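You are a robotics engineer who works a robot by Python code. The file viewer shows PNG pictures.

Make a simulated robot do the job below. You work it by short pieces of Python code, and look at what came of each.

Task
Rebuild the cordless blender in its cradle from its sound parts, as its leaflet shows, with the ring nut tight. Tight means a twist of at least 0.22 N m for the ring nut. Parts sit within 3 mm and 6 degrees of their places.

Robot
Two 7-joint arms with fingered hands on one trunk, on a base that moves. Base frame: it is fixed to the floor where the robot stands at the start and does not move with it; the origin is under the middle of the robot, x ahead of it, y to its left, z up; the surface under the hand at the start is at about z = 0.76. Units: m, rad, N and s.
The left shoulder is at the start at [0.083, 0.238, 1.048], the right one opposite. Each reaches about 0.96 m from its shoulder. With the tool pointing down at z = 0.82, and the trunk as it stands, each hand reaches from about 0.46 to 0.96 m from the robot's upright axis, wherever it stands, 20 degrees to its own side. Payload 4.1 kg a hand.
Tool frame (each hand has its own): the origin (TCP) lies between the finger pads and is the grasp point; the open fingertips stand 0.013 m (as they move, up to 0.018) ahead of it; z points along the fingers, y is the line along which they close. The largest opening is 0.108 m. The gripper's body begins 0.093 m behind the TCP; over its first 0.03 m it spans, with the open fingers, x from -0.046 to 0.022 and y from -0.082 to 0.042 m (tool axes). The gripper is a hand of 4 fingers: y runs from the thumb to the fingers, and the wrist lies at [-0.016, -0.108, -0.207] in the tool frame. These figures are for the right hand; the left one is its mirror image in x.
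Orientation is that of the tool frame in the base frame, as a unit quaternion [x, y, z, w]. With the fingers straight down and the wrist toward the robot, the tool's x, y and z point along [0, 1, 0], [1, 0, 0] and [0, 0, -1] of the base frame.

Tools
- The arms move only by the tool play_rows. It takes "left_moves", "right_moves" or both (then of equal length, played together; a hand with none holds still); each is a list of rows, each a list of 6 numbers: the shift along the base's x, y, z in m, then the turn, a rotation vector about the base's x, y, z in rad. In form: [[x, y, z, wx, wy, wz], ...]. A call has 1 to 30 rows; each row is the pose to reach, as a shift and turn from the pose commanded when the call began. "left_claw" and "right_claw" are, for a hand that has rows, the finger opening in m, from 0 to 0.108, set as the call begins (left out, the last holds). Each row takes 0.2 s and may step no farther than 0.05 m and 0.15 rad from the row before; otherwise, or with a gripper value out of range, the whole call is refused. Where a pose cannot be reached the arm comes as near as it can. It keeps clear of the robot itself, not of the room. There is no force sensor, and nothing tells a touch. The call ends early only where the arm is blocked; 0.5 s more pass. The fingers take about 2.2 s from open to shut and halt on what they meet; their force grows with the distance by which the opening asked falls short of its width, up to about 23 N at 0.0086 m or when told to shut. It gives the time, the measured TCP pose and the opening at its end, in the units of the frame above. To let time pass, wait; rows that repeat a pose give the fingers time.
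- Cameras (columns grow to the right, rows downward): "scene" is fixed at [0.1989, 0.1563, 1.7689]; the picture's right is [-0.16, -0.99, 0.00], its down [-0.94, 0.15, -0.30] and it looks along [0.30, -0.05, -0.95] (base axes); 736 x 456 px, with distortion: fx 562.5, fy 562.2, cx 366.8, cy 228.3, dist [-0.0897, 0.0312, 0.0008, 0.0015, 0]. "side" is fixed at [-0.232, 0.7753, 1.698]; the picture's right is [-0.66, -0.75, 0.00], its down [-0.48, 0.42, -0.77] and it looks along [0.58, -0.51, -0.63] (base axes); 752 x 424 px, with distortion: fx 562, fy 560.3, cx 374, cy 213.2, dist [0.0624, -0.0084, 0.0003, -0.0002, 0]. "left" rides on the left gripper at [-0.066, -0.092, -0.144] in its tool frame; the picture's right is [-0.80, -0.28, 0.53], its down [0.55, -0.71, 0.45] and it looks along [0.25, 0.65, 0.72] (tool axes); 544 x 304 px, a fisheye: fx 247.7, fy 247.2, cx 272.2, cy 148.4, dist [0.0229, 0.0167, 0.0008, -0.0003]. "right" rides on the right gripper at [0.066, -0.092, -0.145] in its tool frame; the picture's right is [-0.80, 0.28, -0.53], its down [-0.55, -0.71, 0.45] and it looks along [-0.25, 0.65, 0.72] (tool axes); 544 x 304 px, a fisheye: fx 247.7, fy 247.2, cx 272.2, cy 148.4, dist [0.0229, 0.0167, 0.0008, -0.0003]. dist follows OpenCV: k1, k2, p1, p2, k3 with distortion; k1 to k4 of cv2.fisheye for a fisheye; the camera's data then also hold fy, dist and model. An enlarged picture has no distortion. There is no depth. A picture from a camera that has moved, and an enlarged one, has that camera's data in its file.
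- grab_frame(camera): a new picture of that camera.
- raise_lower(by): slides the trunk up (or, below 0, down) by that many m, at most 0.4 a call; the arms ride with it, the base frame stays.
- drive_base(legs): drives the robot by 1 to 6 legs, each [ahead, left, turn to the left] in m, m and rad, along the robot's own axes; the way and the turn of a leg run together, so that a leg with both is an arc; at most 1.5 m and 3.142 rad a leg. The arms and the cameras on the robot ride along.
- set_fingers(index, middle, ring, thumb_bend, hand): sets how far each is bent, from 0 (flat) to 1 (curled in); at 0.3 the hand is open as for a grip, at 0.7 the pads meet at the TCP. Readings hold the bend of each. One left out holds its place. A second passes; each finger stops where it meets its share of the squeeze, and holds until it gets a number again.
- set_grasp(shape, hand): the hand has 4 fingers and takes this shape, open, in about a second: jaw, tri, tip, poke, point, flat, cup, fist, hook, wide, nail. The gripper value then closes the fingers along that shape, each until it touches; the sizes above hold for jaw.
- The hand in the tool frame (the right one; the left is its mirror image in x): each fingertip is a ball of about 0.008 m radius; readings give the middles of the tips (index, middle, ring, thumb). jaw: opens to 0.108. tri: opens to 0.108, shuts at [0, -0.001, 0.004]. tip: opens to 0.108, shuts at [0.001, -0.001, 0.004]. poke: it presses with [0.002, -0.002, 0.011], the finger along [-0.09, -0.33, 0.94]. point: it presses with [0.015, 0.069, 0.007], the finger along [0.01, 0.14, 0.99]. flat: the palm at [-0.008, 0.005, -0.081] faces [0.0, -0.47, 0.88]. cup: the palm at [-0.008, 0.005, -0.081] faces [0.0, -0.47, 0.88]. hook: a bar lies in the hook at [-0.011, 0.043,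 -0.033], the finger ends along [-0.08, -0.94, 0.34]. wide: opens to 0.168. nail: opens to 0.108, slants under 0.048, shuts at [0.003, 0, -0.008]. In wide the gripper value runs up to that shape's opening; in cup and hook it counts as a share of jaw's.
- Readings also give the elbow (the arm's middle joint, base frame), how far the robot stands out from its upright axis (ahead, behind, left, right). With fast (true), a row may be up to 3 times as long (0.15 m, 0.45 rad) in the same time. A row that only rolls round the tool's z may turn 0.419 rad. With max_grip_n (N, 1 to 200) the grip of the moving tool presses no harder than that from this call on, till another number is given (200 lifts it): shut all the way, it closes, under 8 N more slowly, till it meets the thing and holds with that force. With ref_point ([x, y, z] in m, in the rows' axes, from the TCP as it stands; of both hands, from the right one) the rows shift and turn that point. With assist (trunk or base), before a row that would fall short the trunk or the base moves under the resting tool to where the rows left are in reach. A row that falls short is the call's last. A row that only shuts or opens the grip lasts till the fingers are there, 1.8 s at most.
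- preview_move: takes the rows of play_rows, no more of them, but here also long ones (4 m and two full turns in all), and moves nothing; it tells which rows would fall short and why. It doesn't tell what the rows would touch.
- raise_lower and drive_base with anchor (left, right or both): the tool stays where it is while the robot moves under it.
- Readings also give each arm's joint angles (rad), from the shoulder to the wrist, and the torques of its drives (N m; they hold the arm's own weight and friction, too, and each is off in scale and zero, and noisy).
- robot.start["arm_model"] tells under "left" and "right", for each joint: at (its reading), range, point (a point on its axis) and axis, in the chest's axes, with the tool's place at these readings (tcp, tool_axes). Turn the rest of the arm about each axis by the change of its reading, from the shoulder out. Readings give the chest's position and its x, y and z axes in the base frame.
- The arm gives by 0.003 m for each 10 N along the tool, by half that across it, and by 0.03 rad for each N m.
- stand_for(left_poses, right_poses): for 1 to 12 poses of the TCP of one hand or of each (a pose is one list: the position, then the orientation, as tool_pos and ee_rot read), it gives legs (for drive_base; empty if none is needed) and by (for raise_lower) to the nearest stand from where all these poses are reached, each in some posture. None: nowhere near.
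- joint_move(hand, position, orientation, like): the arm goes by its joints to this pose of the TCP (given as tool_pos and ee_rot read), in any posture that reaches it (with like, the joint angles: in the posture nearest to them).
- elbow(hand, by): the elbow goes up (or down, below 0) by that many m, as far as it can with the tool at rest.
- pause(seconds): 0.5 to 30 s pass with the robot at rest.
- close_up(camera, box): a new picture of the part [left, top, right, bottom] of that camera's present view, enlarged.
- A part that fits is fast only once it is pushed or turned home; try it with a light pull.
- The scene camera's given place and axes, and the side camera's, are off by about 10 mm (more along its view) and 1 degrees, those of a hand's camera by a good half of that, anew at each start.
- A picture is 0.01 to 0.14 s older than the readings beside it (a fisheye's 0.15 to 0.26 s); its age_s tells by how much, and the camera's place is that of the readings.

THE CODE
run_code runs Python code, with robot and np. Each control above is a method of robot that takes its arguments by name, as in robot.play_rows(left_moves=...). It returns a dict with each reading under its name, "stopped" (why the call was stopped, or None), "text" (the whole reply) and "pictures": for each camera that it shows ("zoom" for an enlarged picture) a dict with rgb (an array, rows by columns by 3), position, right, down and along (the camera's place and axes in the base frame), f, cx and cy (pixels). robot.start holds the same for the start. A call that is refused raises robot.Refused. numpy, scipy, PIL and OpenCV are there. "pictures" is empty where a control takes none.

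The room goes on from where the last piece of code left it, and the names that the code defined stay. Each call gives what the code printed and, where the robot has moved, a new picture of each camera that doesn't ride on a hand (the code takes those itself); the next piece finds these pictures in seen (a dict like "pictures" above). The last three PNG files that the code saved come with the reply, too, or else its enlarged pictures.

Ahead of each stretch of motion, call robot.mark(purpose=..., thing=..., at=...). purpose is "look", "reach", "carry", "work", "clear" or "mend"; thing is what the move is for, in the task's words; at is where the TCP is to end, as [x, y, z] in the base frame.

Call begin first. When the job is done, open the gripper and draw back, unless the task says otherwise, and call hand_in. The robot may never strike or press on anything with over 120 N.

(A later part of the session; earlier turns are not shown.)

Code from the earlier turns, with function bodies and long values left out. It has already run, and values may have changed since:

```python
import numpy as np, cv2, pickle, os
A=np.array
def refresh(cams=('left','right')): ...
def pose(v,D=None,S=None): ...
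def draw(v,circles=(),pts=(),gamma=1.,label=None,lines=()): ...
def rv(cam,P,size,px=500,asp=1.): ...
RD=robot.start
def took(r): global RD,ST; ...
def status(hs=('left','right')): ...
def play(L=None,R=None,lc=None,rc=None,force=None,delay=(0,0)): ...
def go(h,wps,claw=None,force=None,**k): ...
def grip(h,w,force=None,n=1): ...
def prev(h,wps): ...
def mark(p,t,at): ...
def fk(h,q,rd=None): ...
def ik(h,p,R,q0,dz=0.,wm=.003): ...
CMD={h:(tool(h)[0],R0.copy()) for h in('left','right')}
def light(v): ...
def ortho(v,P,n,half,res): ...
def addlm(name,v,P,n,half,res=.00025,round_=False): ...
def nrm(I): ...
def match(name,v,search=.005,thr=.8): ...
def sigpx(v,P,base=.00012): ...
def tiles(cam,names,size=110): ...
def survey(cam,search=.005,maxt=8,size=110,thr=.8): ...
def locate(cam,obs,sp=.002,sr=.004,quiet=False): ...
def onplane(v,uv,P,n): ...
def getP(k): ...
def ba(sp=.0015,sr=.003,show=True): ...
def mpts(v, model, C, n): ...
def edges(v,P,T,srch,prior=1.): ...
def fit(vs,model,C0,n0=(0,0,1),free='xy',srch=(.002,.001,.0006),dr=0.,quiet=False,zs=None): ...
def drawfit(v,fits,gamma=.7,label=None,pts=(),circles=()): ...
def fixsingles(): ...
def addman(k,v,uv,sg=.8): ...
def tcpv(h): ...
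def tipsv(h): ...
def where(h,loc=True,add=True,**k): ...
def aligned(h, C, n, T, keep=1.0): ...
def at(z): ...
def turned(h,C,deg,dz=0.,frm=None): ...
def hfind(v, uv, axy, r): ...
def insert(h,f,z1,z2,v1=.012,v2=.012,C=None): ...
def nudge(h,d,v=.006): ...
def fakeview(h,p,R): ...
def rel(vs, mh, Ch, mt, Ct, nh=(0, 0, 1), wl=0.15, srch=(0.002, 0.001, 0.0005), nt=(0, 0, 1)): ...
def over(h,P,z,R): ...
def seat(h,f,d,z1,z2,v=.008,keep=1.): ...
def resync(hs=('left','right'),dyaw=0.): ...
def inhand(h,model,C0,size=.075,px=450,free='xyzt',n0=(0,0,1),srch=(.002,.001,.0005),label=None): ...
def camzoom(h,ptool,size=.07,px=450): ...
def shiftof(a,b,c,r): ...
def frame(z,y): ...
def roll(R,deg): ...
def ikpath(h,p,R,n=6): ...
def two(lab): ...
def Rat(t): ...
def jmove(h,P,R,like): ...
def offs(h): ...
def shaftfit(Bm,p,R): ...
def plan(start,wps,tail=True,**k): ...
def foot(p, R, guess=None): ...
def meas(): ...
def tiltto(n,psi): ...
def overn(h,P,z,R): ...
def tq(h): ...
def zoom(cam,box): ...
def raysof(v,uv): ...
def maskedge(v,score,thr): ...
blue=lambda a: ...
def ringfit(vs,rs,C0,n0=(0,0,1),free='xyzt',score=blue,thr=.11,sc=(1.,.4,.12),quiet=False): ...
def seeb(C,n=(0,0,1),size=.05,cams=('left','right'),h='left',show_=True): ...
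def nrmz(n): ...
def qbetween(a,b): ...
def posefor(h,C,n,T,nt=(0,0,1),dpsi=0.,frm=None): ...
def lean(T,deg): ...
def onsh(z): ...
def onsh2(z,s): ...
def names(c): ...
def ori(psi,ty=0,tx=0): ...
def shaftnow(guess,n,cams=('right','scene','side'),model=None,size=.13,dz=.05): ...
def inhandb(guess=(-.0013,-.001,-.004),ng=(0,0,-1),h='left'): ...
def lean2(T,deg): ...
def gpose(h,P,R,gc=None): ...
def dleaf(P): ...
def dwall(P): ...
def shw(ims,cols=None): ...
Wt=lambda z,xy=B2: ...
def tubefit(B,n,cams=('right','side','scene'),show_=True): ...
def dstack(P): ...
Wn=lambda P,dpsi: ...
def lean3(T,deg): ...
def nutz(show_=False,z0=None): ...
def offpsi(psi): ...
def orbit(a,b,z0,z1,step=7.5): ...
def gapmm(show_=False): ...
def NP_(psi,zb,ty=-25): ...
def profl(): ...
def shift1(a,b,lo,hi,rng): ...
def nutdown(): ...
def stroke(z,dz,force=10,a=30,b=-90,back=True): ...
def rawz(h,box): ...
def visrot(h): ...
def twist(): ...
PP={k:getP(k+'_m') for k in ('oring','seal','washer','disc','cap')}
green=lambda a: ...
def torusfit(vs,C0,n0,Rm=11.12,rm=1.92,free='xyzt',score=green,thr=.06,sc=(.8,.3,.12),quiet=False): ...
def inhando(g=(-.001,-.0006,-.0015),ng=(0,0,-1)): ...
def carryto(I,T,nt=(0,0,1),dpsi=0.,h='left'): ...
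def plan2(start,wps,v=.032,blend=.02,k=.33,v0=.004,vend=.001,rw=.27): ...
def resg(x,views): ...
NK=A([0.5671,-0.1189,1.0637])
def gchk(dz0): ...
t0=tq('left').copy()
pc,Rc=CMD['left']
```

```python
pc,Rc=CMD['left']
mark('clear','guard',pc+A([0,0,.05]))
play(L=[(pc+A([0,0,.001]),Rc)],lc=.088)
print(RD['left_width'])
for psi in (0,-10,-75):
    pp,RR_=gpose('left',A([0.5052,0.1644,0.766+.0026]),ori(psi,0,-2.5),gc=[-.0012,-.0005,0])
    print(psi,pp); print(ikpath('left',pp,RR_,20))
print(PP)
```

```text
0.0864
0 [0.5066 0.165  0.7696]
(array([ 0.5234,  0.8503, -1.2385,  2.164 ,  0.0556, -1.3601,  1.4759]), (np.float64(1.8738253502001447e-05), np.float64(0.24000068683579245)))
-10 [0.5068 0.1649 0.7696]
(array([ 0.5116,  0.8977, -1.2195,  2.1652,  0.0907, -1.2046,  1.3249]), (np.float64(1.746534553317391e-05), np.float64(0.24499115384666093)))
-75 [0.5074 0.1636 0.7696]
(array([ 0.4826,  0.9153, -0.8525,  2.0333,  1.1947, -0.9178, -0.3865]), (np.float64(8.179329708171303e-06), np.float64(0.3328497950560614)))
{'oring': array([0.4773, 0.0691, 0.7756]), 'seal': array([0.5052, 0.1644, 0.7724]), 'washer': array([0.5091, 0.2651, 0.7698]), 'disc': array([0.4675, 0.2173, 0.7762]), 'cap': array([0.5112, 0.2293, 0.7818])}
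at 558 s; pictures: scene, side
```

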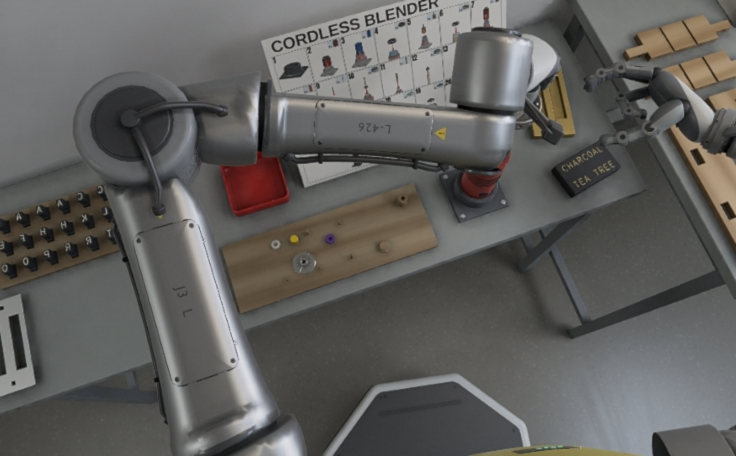

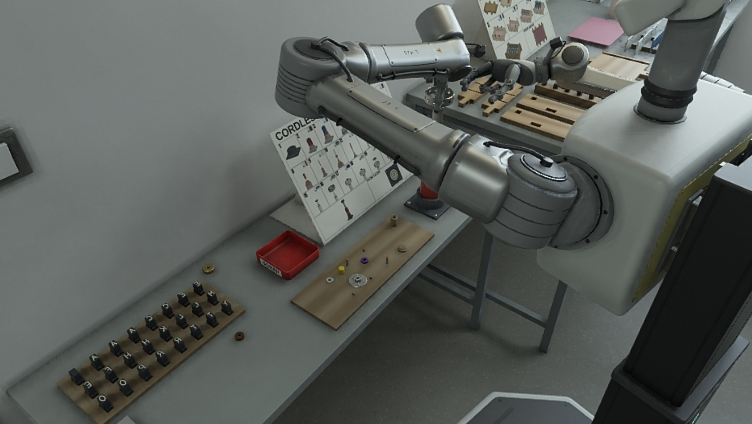

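```python
refresh()
v1=rv('right',NK+A([0,0,.01]),0.10,600); v2=rv('left',NK+A([0,0,.01]),0.10,600)
vsS=[rv(c,PP['seal'],0.04,600) for c in ['scene','side']]
vsW=[rv(c,PP['washer'],0.04,600) for c in ['scene','side']]
shw([draw(v) for v in [v1,v2]+vsS+vsW],3)
print(RD['left_fingertips'])
```

```text
[[-0.0108, 0.0509, 0.0035], [0.0087, 0.0509, 0.0046], [0.0271, -0.0064, -0.06], [0.0063, -0.0524, 0.002]]
at 558 s; pictures: p54.png
```

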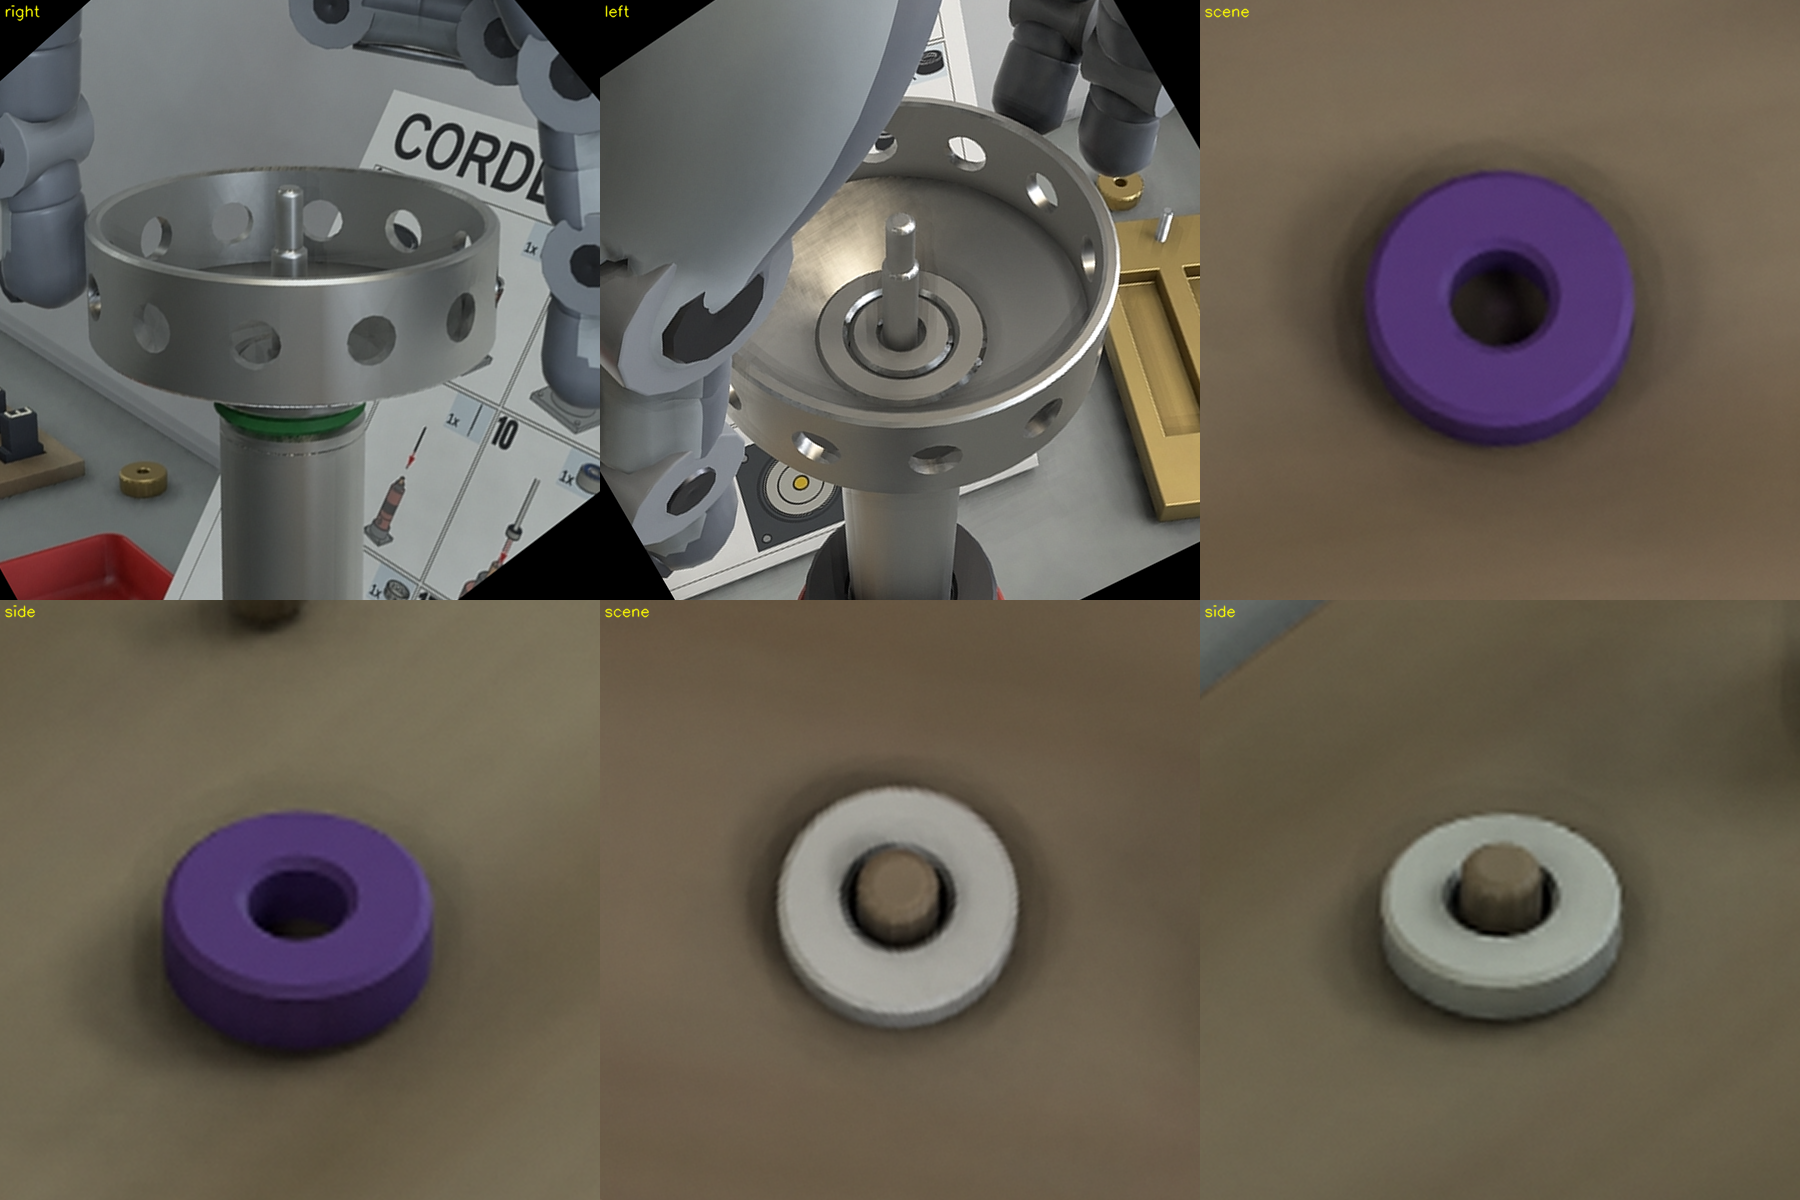

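```python
pc,Rc=CMD['left']
Rs=ori(-3,0,-2.5)
GN=[-.0012,-.0005,0]
pS,_=gpose('left',A([0.5052,0.1644,0.766+.0026]),Rs,gc=GN)
wa=[(pc+A([0,0,.045]),Rc),(pc+A([-.015,.07,.05]),ori(-38,0,-2))]
mark('clear','guard',wa[-1][0])
go('left',wa,v=.03)
took(robot.set_grasp(shape='nail',hand='left'))
wb=[(A([0.52,0.11,1.03]),ori(-15,0,-2.5)),(pS+A([0,0,.10]),Rs),(pS+A([0,0,.016]),Rs)]
mark('reach','seal',pS)
play(L=plan2(CMD['left'],wb,v=.045,blend=.03),lc=.029)
refresh(); status(); print(where('left')); print(RD['left_fingertips'])
vL=rv('left',PP['seal']+A([0,0,.005]),0.07,600); vsS=[rv(c,PP['seal']+A([0,0,.005]),0.10,600) for c in ['scene','side']]
shw([draw(v) for v in [vL]+vsS],3)
```

```text
left pos [0.5053 0.1664 0.7844] err mm [-1.4  1.4 -1.2] rot err deg [-0.01 -0.5  -0.65] w 0.0292 q [ 1.15  0.99 -1.97  2.24  0.07 -1.2   2.03]
right pos [ 0.5617 -0.2532  1.0488] err mm [-0.3  1.8 -1.2] rot err deg [-0.02  0.67  0.21] w 0.0753 q [ 0.16  1.11 -0.18  1.84 -1.14  0.61 -2.7 ]
locate ('left', 215) n 7 in 7 med 0.31 corr mm [-0.  -0.2  0.1] deg [ 0.01 -0.15 -0.01] sd mm [0.24 0.43 0.49]
left vis [0.5055 0.1671 0.7851] vis-cmd [-1.2  2.1 -0.5] [ 0.01 -0.55 -0.61] read-cmd [-1.4  1.4 -1.2] [-0.01 -0.5  -0.65] w 0.0292
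(array([0.5055, 0.1671, 0.7851]), array([[ 0.0629,  0.9966,  0.0532],
       [ 0.998 , -0.0629, -0.0026],
       [ 0.0008,  0.0532, -0.9986]]))
[[-0.0014, 0.023, -0.0068], [0.0102, -0.0044, -0.0506], [0.0271, -0.0064, -0.06], [-0.0003, -0.0225, -0.0087]]
at 566 s; pictures: scene, side, p55.png
```

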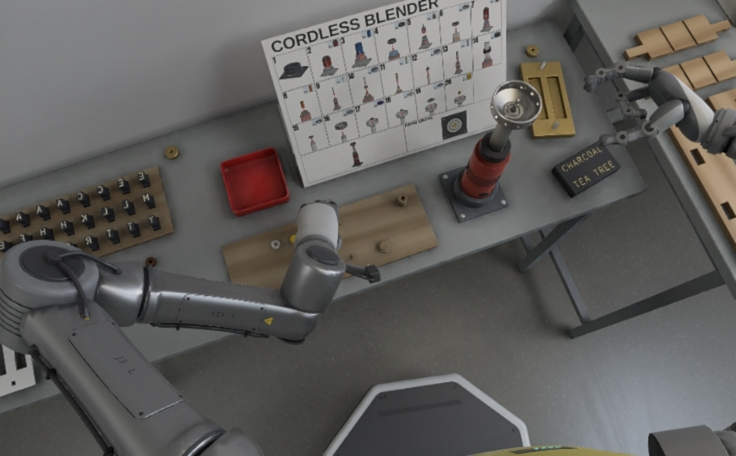

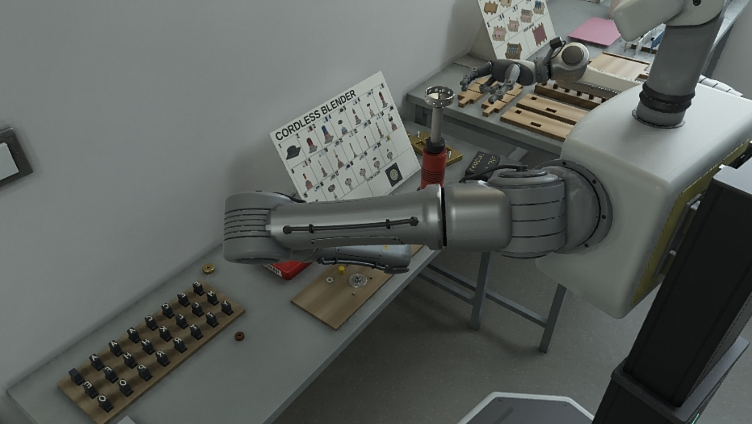

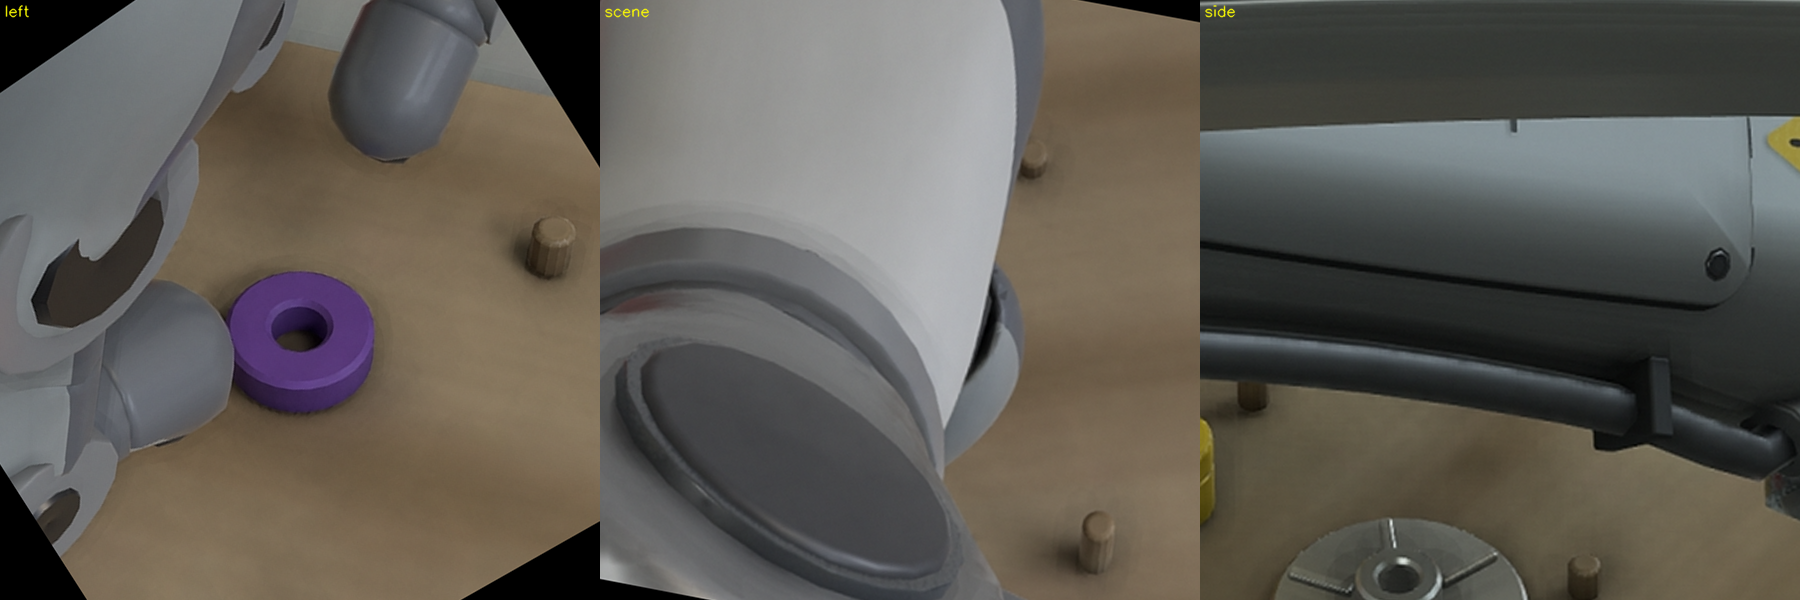

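```python
mseal=[('c',8.85,-0.35,'far'),('c',8.85,-6.15,'near'),('s',9,-5.5,-1),('c',3.9,0,'near')]
vL=rv('left',PP['seal'],0.04,600)
fs=fit([vL],mseal,PP['seal'],free='xy'); fs2=fit([vL],mseal,PP['seal'],free='xyz')
p,R=tcpv('left'); print('in tool',R.T@(fs[0]-p))
vs=[rv(c,A([0.567,-0.119,1.075]),0.09,600) for c in ['scene','side','right']]
mtip=[('s',2.3,-9.5,-1.5),('s',3,-18,-13),('c',2.0,-0.3,'far')]
fT=fit(vs,mtip,A([0.5668,-0.1186,1.0923]),free='xy')
mrim=[('c',33.8,28.2,'far'),('c',34,10,'near'),('s',34,11,27)]
fG=fit(vs,mrim,A([0.5671,-0.1189,1.058]),free='xyzt')
shw([drawfit(vL,[fs])]+[drawfit(v,[fT,fG]) for v in vs],2)
```

```text
fit [0.5054 0.1646 0.7724] tilt deg [-0. -0.] ['left 63%'] 
fit [0.5093 0.1664 0.767 ] tilt deg [-0.  0.] ['left 78%'] 
in tool [-0.0025 -0.0007  0.0127]
fit [ 0.5676 -0.1194  1.0923] tilt deg [-0.  0.] ['scene 48%', 'side 92%', 'right 42%'] 
fit [ 0.5659 -0.1181  1.0587] tilt deg [ 0.3  -0.24] ['scene 42%', 'side 50%', 'right 76%']
at 566 s; pictures: p56.png
```

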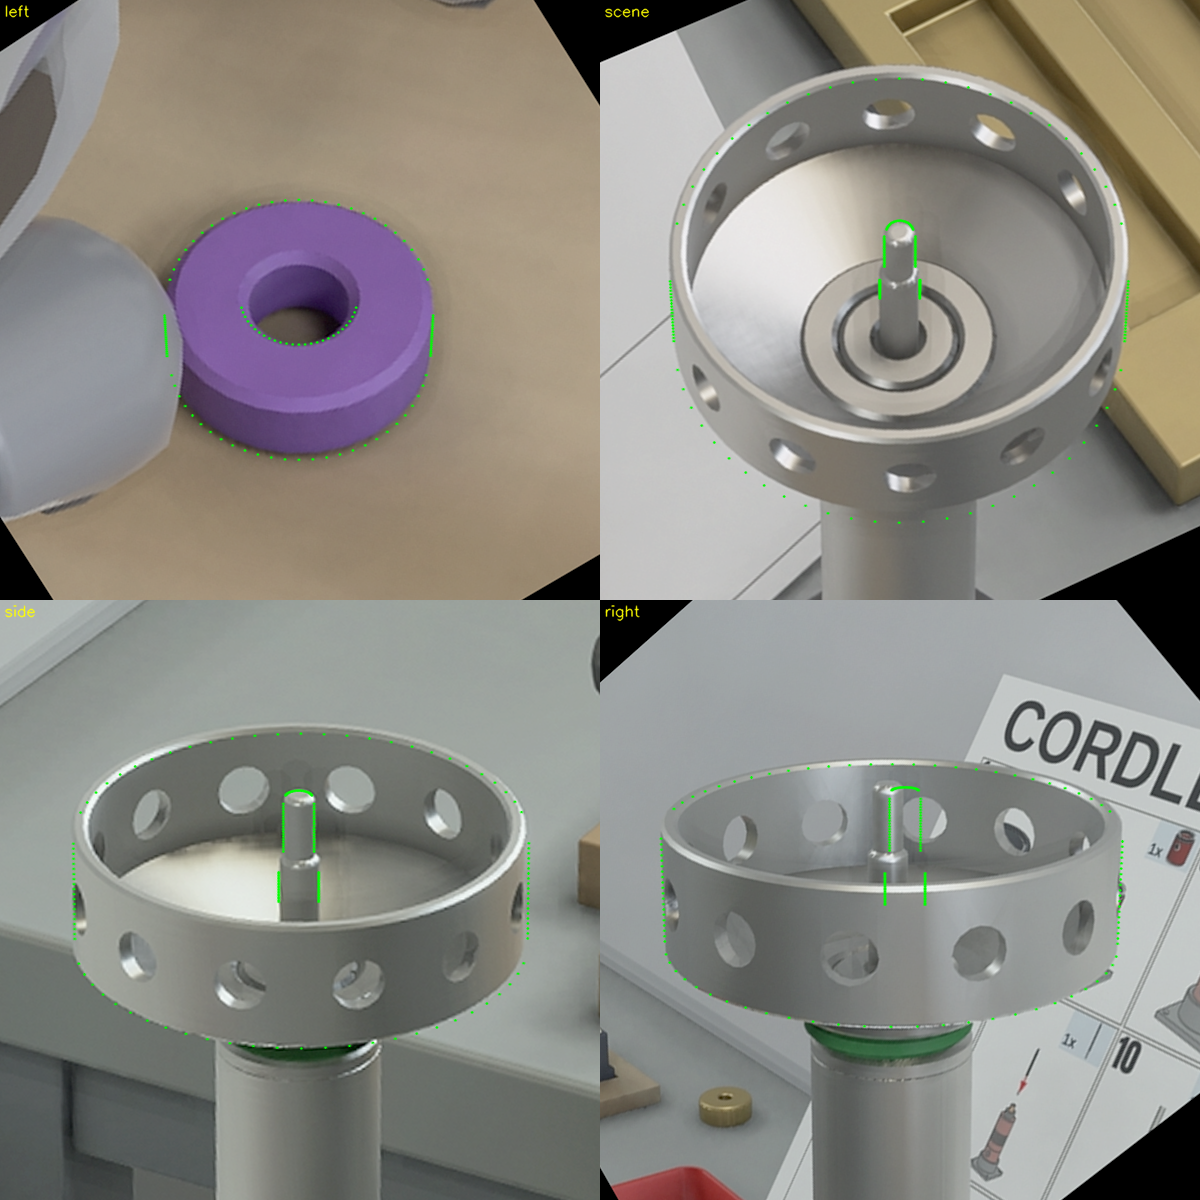

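```python
Cb=A([fs[0][0],fs[0][1],0.766]); d=Cb-(p+R@A([-.0011,-.0002,.0028])); print(d)
pc,Rc=CMD['left']; t0=tq('left').copy()
play(L=plan2(CMD['left'],[(pc+A([d[0],d[1],-.006]),Rc),(pc+d,Rc)],v=.006,blend=.004))
refresh(); print(where('left')); print('dtq',np.round(tq('left')-t0,2),RD['left_fingertips'])
vL=rv('left',PP['seal'],0.05,800)
fs=fit([vL],mseal,PP['seal'],free='xy'); p,R=tcpv('left'); print('in tool',R.T@(fs[0]-p))
shw([drawfit(vL,[fs])],1)
```

```text
[-0.     -0.0014 -0.0163]
locate ('left', 216) n 6 in 6 med 0.32 corr mm [ 0.   1.4 -1.2] deg [ 0.04 -0.22  0.  ] sd mm [0.22 0.44 0.48]
left vis [0.5056 0.1656 0.7685] vis-cmd [-1.   2.1 -0.8] [-0.04 -0.5  -0.6 ] read-cmd [-2.5  1.   0.9] [-0.17 -0.33 -0.65] w 0.0294
(array([0.5056, 0.1656, 0.7685]), array([[ 0.0628,  0.9967,  0.0522],
       [ 0.998 , -0.0627, -0.0035],
       [-0.0002,  0.0523, -0.9986]]))
dtq [-0.21  0.05 -0.19 -0.02  0.28  0.15 -0.07] [[-0.0014, 0.023, -0.0068], [0.0102, -0.0044, -0.0506], [0.0271, -0.0064, -0.06], [-0.0003, -0.0225, -0.0087]]
fit [0.5053 0.1644 0.7724] tilt deg [-0. -0.] ['left 81%'] 
in tool [-0.0012  0.     -0.0039]
at 567 s; pictures: scene, side, p57.png
```

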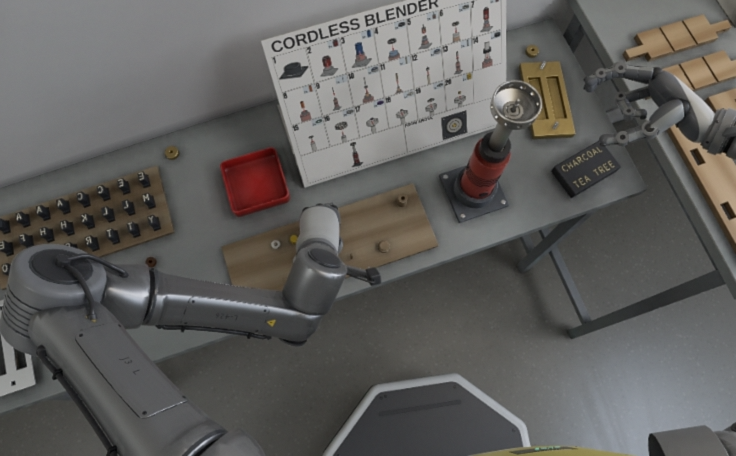

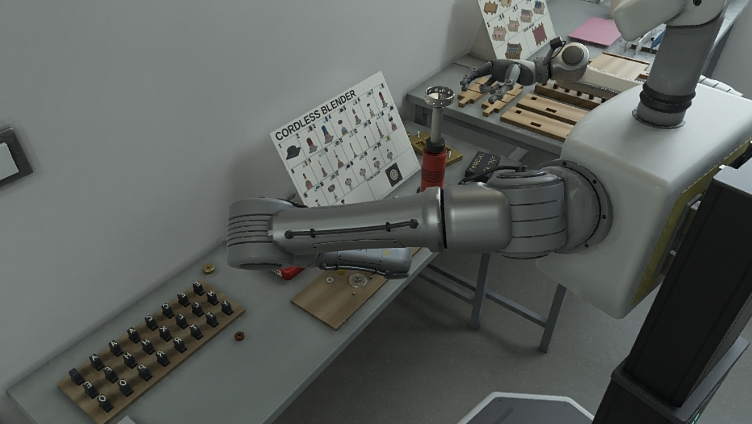

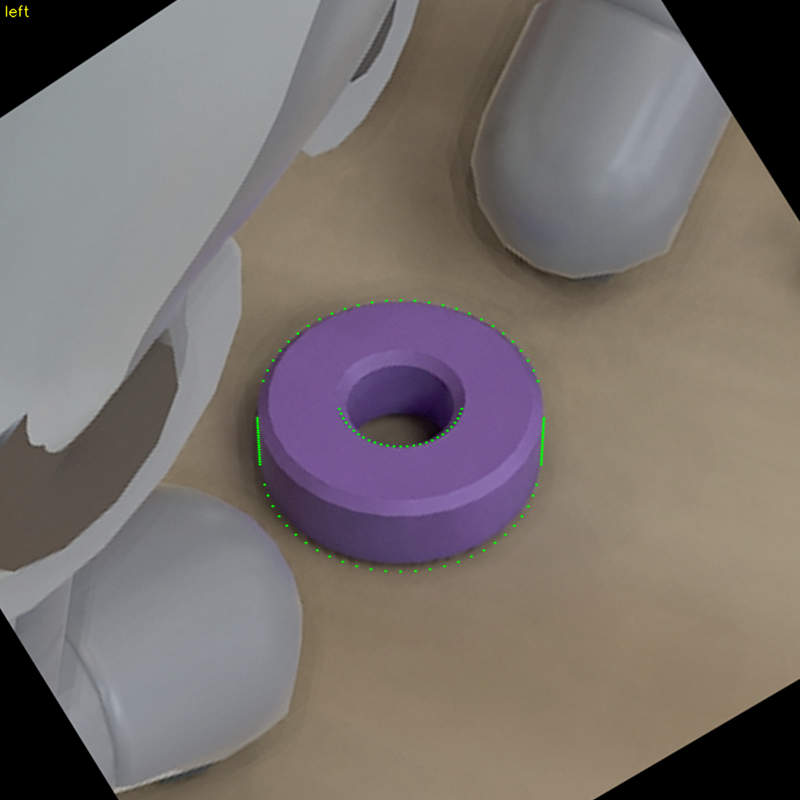

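```python
grip('left',0.0,force=4.5)
print(RD['left_width'],RD['left_fingertips'])
refresh(); v0=rv('left',PP['seal'],0.05,600)
mark('carry','seal',[0.567,-0.119,1.10])
nudge('left',[0,0,.014],v=.006)
print(RD['left_width'],RD['left_fingertips'])
refresh(); p,R=tcpv('left'); C0=p+R@A([-.0012,0,-.0039])
vL=rv('left',C0,0.05,600)
shw([draw(v0),draw(vL,pts=[C0])],2)
```

```text
0.0119 [[-0.0035, 0.0125, -0.0068], [0.0104, -0.0049, -0.0525], [0.0275, -0.0071, -0.0623], [-0.0009, -0.0146, -0.009]]
0.0114 [[-0.0018, 0.0126, -0.0084], [0.0083, -0.0025, -0.0595], [0.0272, -0.0054, -0.0681], [-0.0009, -0.0146, -0.009]]
at 570 s; pictures: scene, side, p58.png
```

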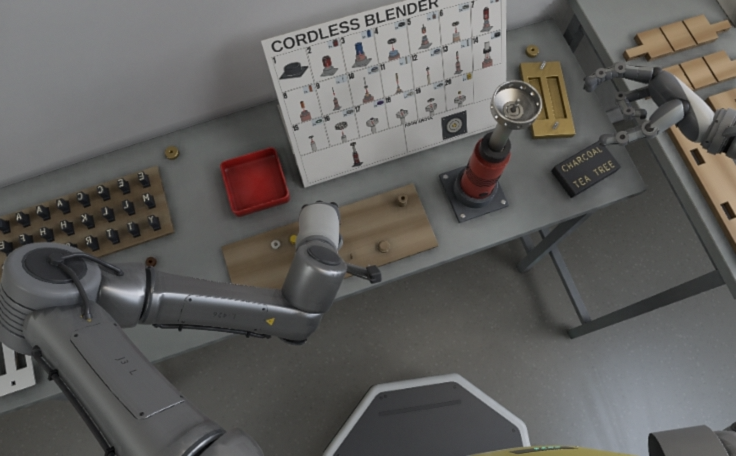

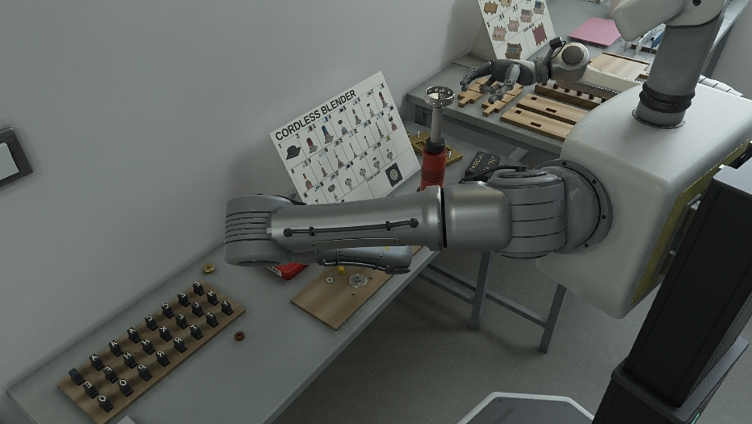

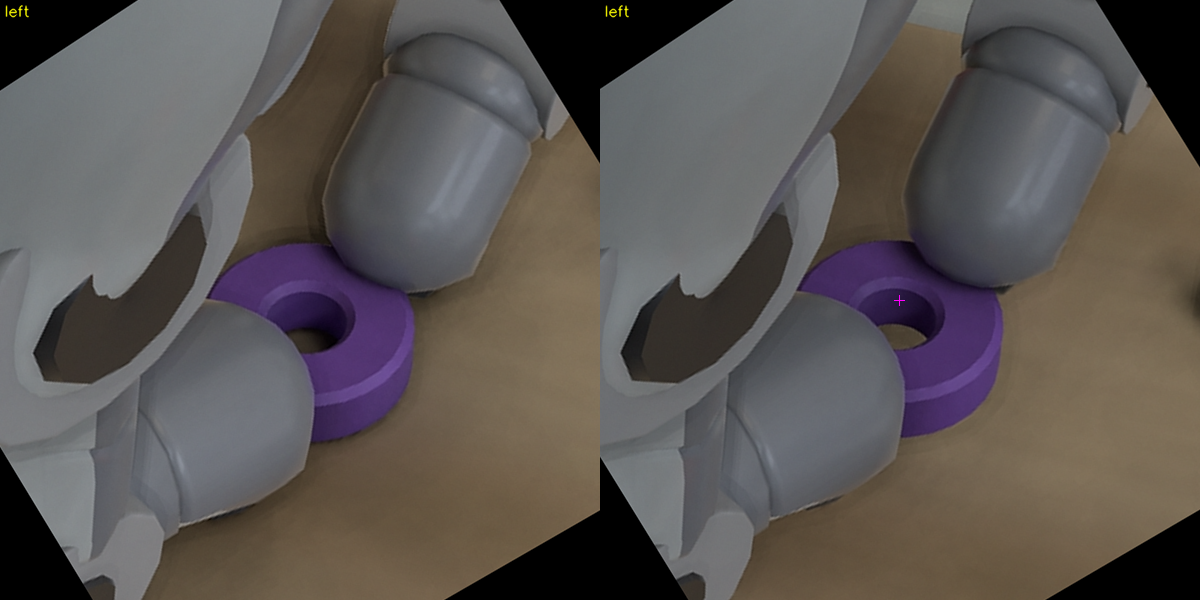

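```python
mseal=[('c',8.85,-0.45,'far'),('c',8.85,-5.6,'near'),('s',9,-5.2,-1),('c',4.05,0,'all'),('c',8.3,0,'near'),('c',3.4,-5.4,'far')]
vL=rv('left',C0,0.035,800)
f0=fit([v0],mseal,A([0.5049,0.1638,0.7724]),free='xy')
f1=fit([vL],mseal,C0+A([-.0008,0,-.0004]),free='xy'); f2=fit([vL],mseal,f1[0],free='xyt')
shw([drawfit(vL,[f1]),drawfit(vL,[f2])],2)
print(R.T@(f1[0]-p),R.T@(f2[0]-p),R.T@f2[1])
```

```text
fit [0.5039 0.1631 0.7724] tilt deg [0. 0.] ['left 64%'] 
fit [0.5039 0.1649 0.7866] tilt deg [-0. -0.] ['left 60%'] 
fit [0.504  0.1648 0.7866] tilt deg [ 1.36 -1.59] ['left 62%'] 
[-0.0015 -0.0012 -0.0036] [-0.0015 -0.0011 -0.0036] [-0.0274  0.0747 -0.9968]
at 570 s; pictures: p59.png
```

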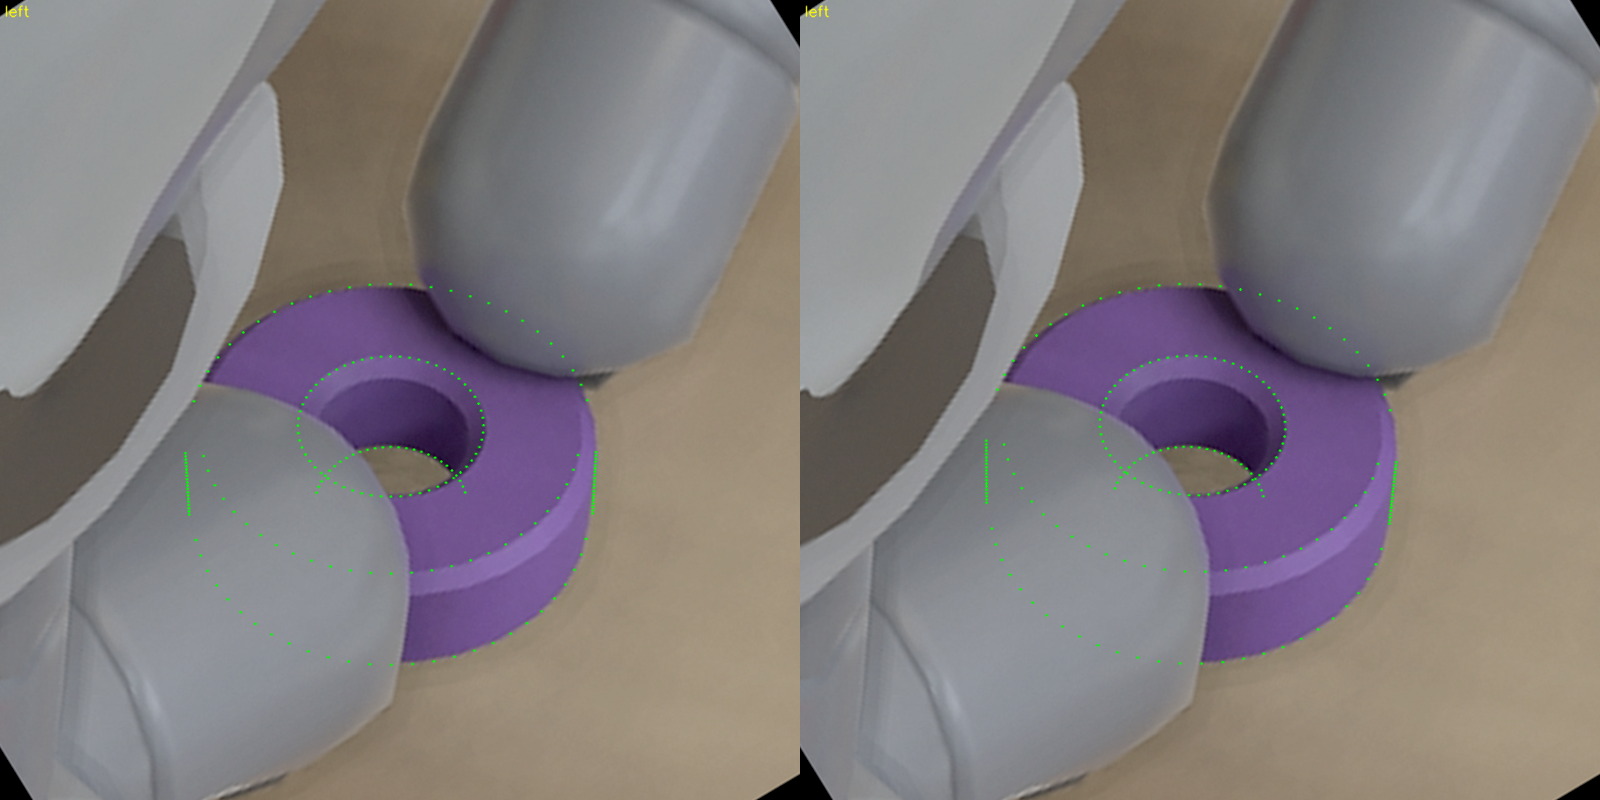

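```python
IS=(R.T@(f1[0]-p),R.T@nrmz([.008,-.008,1]))
TIP=A([0.5672,-0.119,1.0923])
pT,RT=carryto(IS,TIP+A([0,0,.0105]),dpsi=-42)
pc,Rc=CMD['left']
wps=[(pc+A([0,0,0.06]),Rc),(A([0.53,0.08,1.06]),ori(-25,0,-2.5)),(pT+A([-0.008,0.055,0.025]),RT),(pT+A([0,0,0.018]),RT),(pT,RT)]
rows=plan2(CMD['left'],wps,v=.035,blend=.025); print(len(rows))
for q,_ in rows[-20:]: print(np.round((q-pT)*1e3,0),end=' ')
mark('carry','seal',pT)
play(L=rows)
refresh(); status()
p,R=tcpv('left'); Cn=p+R@IS[0]; print('pred',Cn,RD['left_width'],RD['left_fingertips'])
vs=[rv(c,TIP+A([0,0,0.003]),0.05,900) for c in ['left','right']]
shw([draw(v,gamma=.8) for v in vs],2)
```

```text
24
[ -58.  267. -215.] [ -55.  255. -182.] [ -51.  242. -150.] [ -48.  230. -117.] [-44. 217. -85.] [-41. 205. -52.] [-35. 179. -31.] [-28. 148. -17.] [-21. 117.  -3.] [-15.  85.  11.] [-8. 53. 24.] [-4. 30. 22.] [-2. 15. 20.] [-1.  5. 17.] [-0.  1. 11.] [ 0. -0.  7.] [ 0. -0.  3.] [0. 0. 1.] [0. 0. 0.] [0. 0. 0.] left pos [ 0.5689 -0.1199  1.0985] err mm [-0.6  0.1 -1.8] rot err deg [ 0.    0.12 -0.45] w 0.0115 q [ 1.94  0.69 -1.69  2.04  1.13 -0.76  1.27]
right pos [ 0.5618 -0.2536  1.0486] err mm [-0.2  1.4 -1.4] rot err deg [-0.02  0.67  0.21] w 0.0753 q [ 0.16  1.11 -0.18  1.84 -1.14  0.61 -2.7 ]
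pred [ 0.566  -0.1193  1.1023] 0.0115 [[-0.0018, 0.0126, -0.0084], [0.0083, -0.0025, -0.0595], [0.0272, -0.0054, -0.0681], [-0.0009, -0.0146, -0.009]]
at 575 s; pictures: scene, side, p60.png
```

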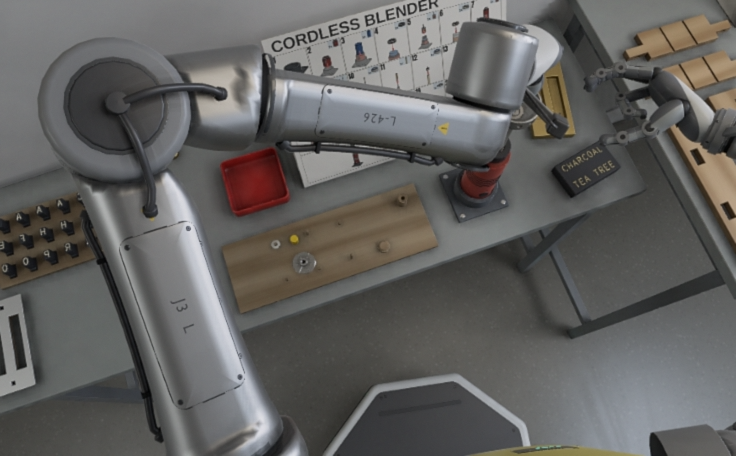

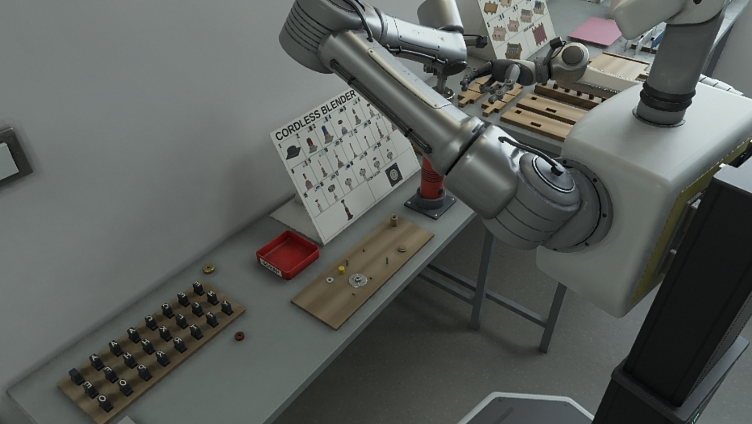

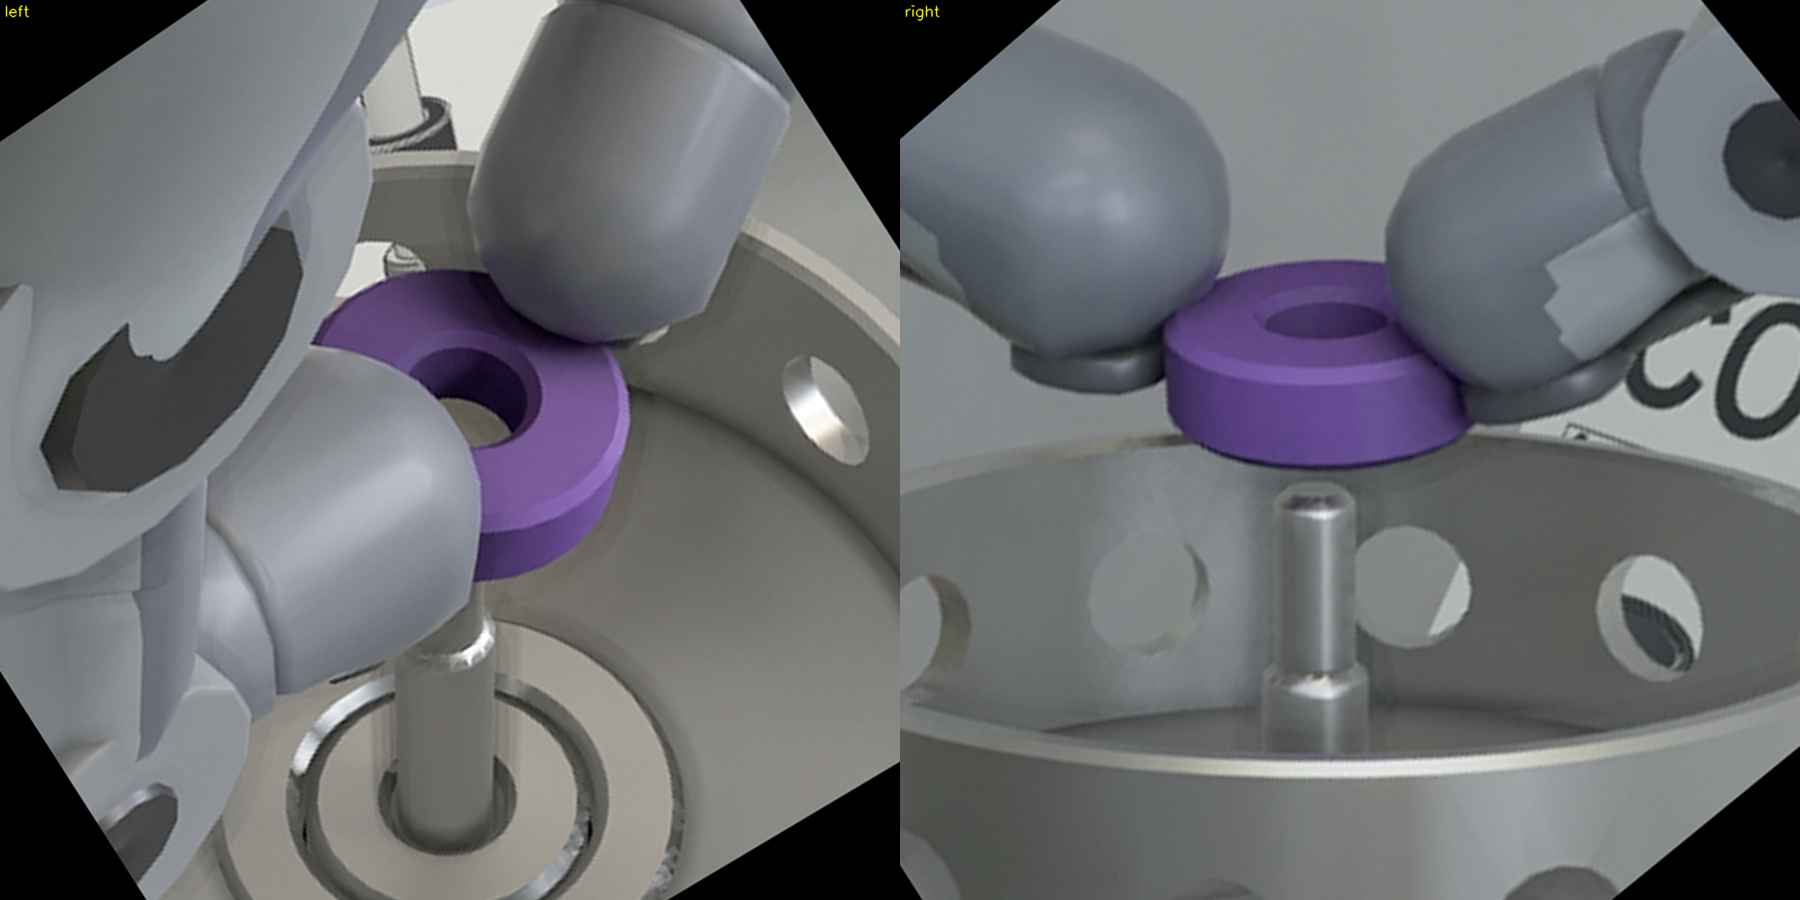

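```python
mshL=[('s',3,-25,-12.5),('s',2.3,-10,-8)]
mtipR=[('s',2.3,-9.5,-1.5),('s',3,-15,-12.5),('c',1.7,0,'far')]
def schk(mh,I,mhR=None,size=.05,zc=.003,srch=(.002,.001,.0005)):
    refresh(); p,R=tcpv('left'); Cn=p+R@I[0]; nn=R@I[1]
    print('pred',Cn,'vis-cmd',np.round((p-CMD['left'][0])*1e3,1),'w',RD['left_width'],'tq',np.round(tq('left'),2))
    vs=[rv(c,TIP+A([0,0,zc]),size,900) for c in ['left','right']]
    hl=fit([vs[0]],mh,Cn,nn,free='xy',srch=srch); tl=fit([vs[0]],mshL,TIP,free='y',srch=srch)
    tr=fit([vs[1]],mtipR,TIP+A([-.0018,0,.0008]),free='xz',srch=srch); hr=fit([vs[1]],mhR or mh,Cn+A([-.0008,0,.0008]),nn,free='xz',srch=srch)
    M=[];b=[]
    for v,hh,tt in ((vs[0],hl,tl),(vs[1],hr,tr)):
        e=(TIP-pose(v)[0])[:2]; e/=np.linalg.norm(e); l=A([e[1],-e[0]]); M.append(l); b.append((hh[0]-tt[0])[:2]@l)
    d=np.linalg.solve(A(M),A(b)); print('side mm',np.round(A(b)*1e3,2),'offset',np.round(d*1e3,2),'origin above tip %.1f'%((hr[0][2]-tr[0][2])*1e3))
    shw([drawfit(vs[0],[hl,tl]),drawfit(vs[1],[hr,tr])],2); return np.r_[d,0],vs
d,vs=schk(mseal,IS)
ff=fit([vs[1]],mseal,Cn,free='xzt'); ff=fit([vs[0]],mseal,Cn,free='xyt')
```

```text
pred [ 0.566  -0.1193  1.1023] vis-cmd [-1.4  0.7 -1.5] w 0.0115 tq [19.61  8.53  8.81 -4.2  -1.07  0.3   0.02]
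fit [ 0.5657 -0.1193  1.1023] tilt deg [0.11 0.11] ['left 45%'] 
fit [ 0.5672 -0.118   1.0923] tilt deg [0. 0.] ['left 55%'] 
fit [ 0.5651 -0.119   1.0943] tilt deg [ 0. -0.] ['right 85%'] 
fit [ 0.5657 -0.1193  1.1029] tilt deg [0.11 0.11] ['right 51%'] 
side mm [1.64 0.75] offset [ 0.07 -1.7 ] origin above tip 8.6
fit [ 0.5656 -0.1193  1.1034] tilt deg [-5.   -6.36] ['right 69%'] 
fit [ 0.5655 -0.1195  1.1023] tilt deg [-4.55 -5.69] ['left 63%']
at 575 s; pictures: p61.png
```

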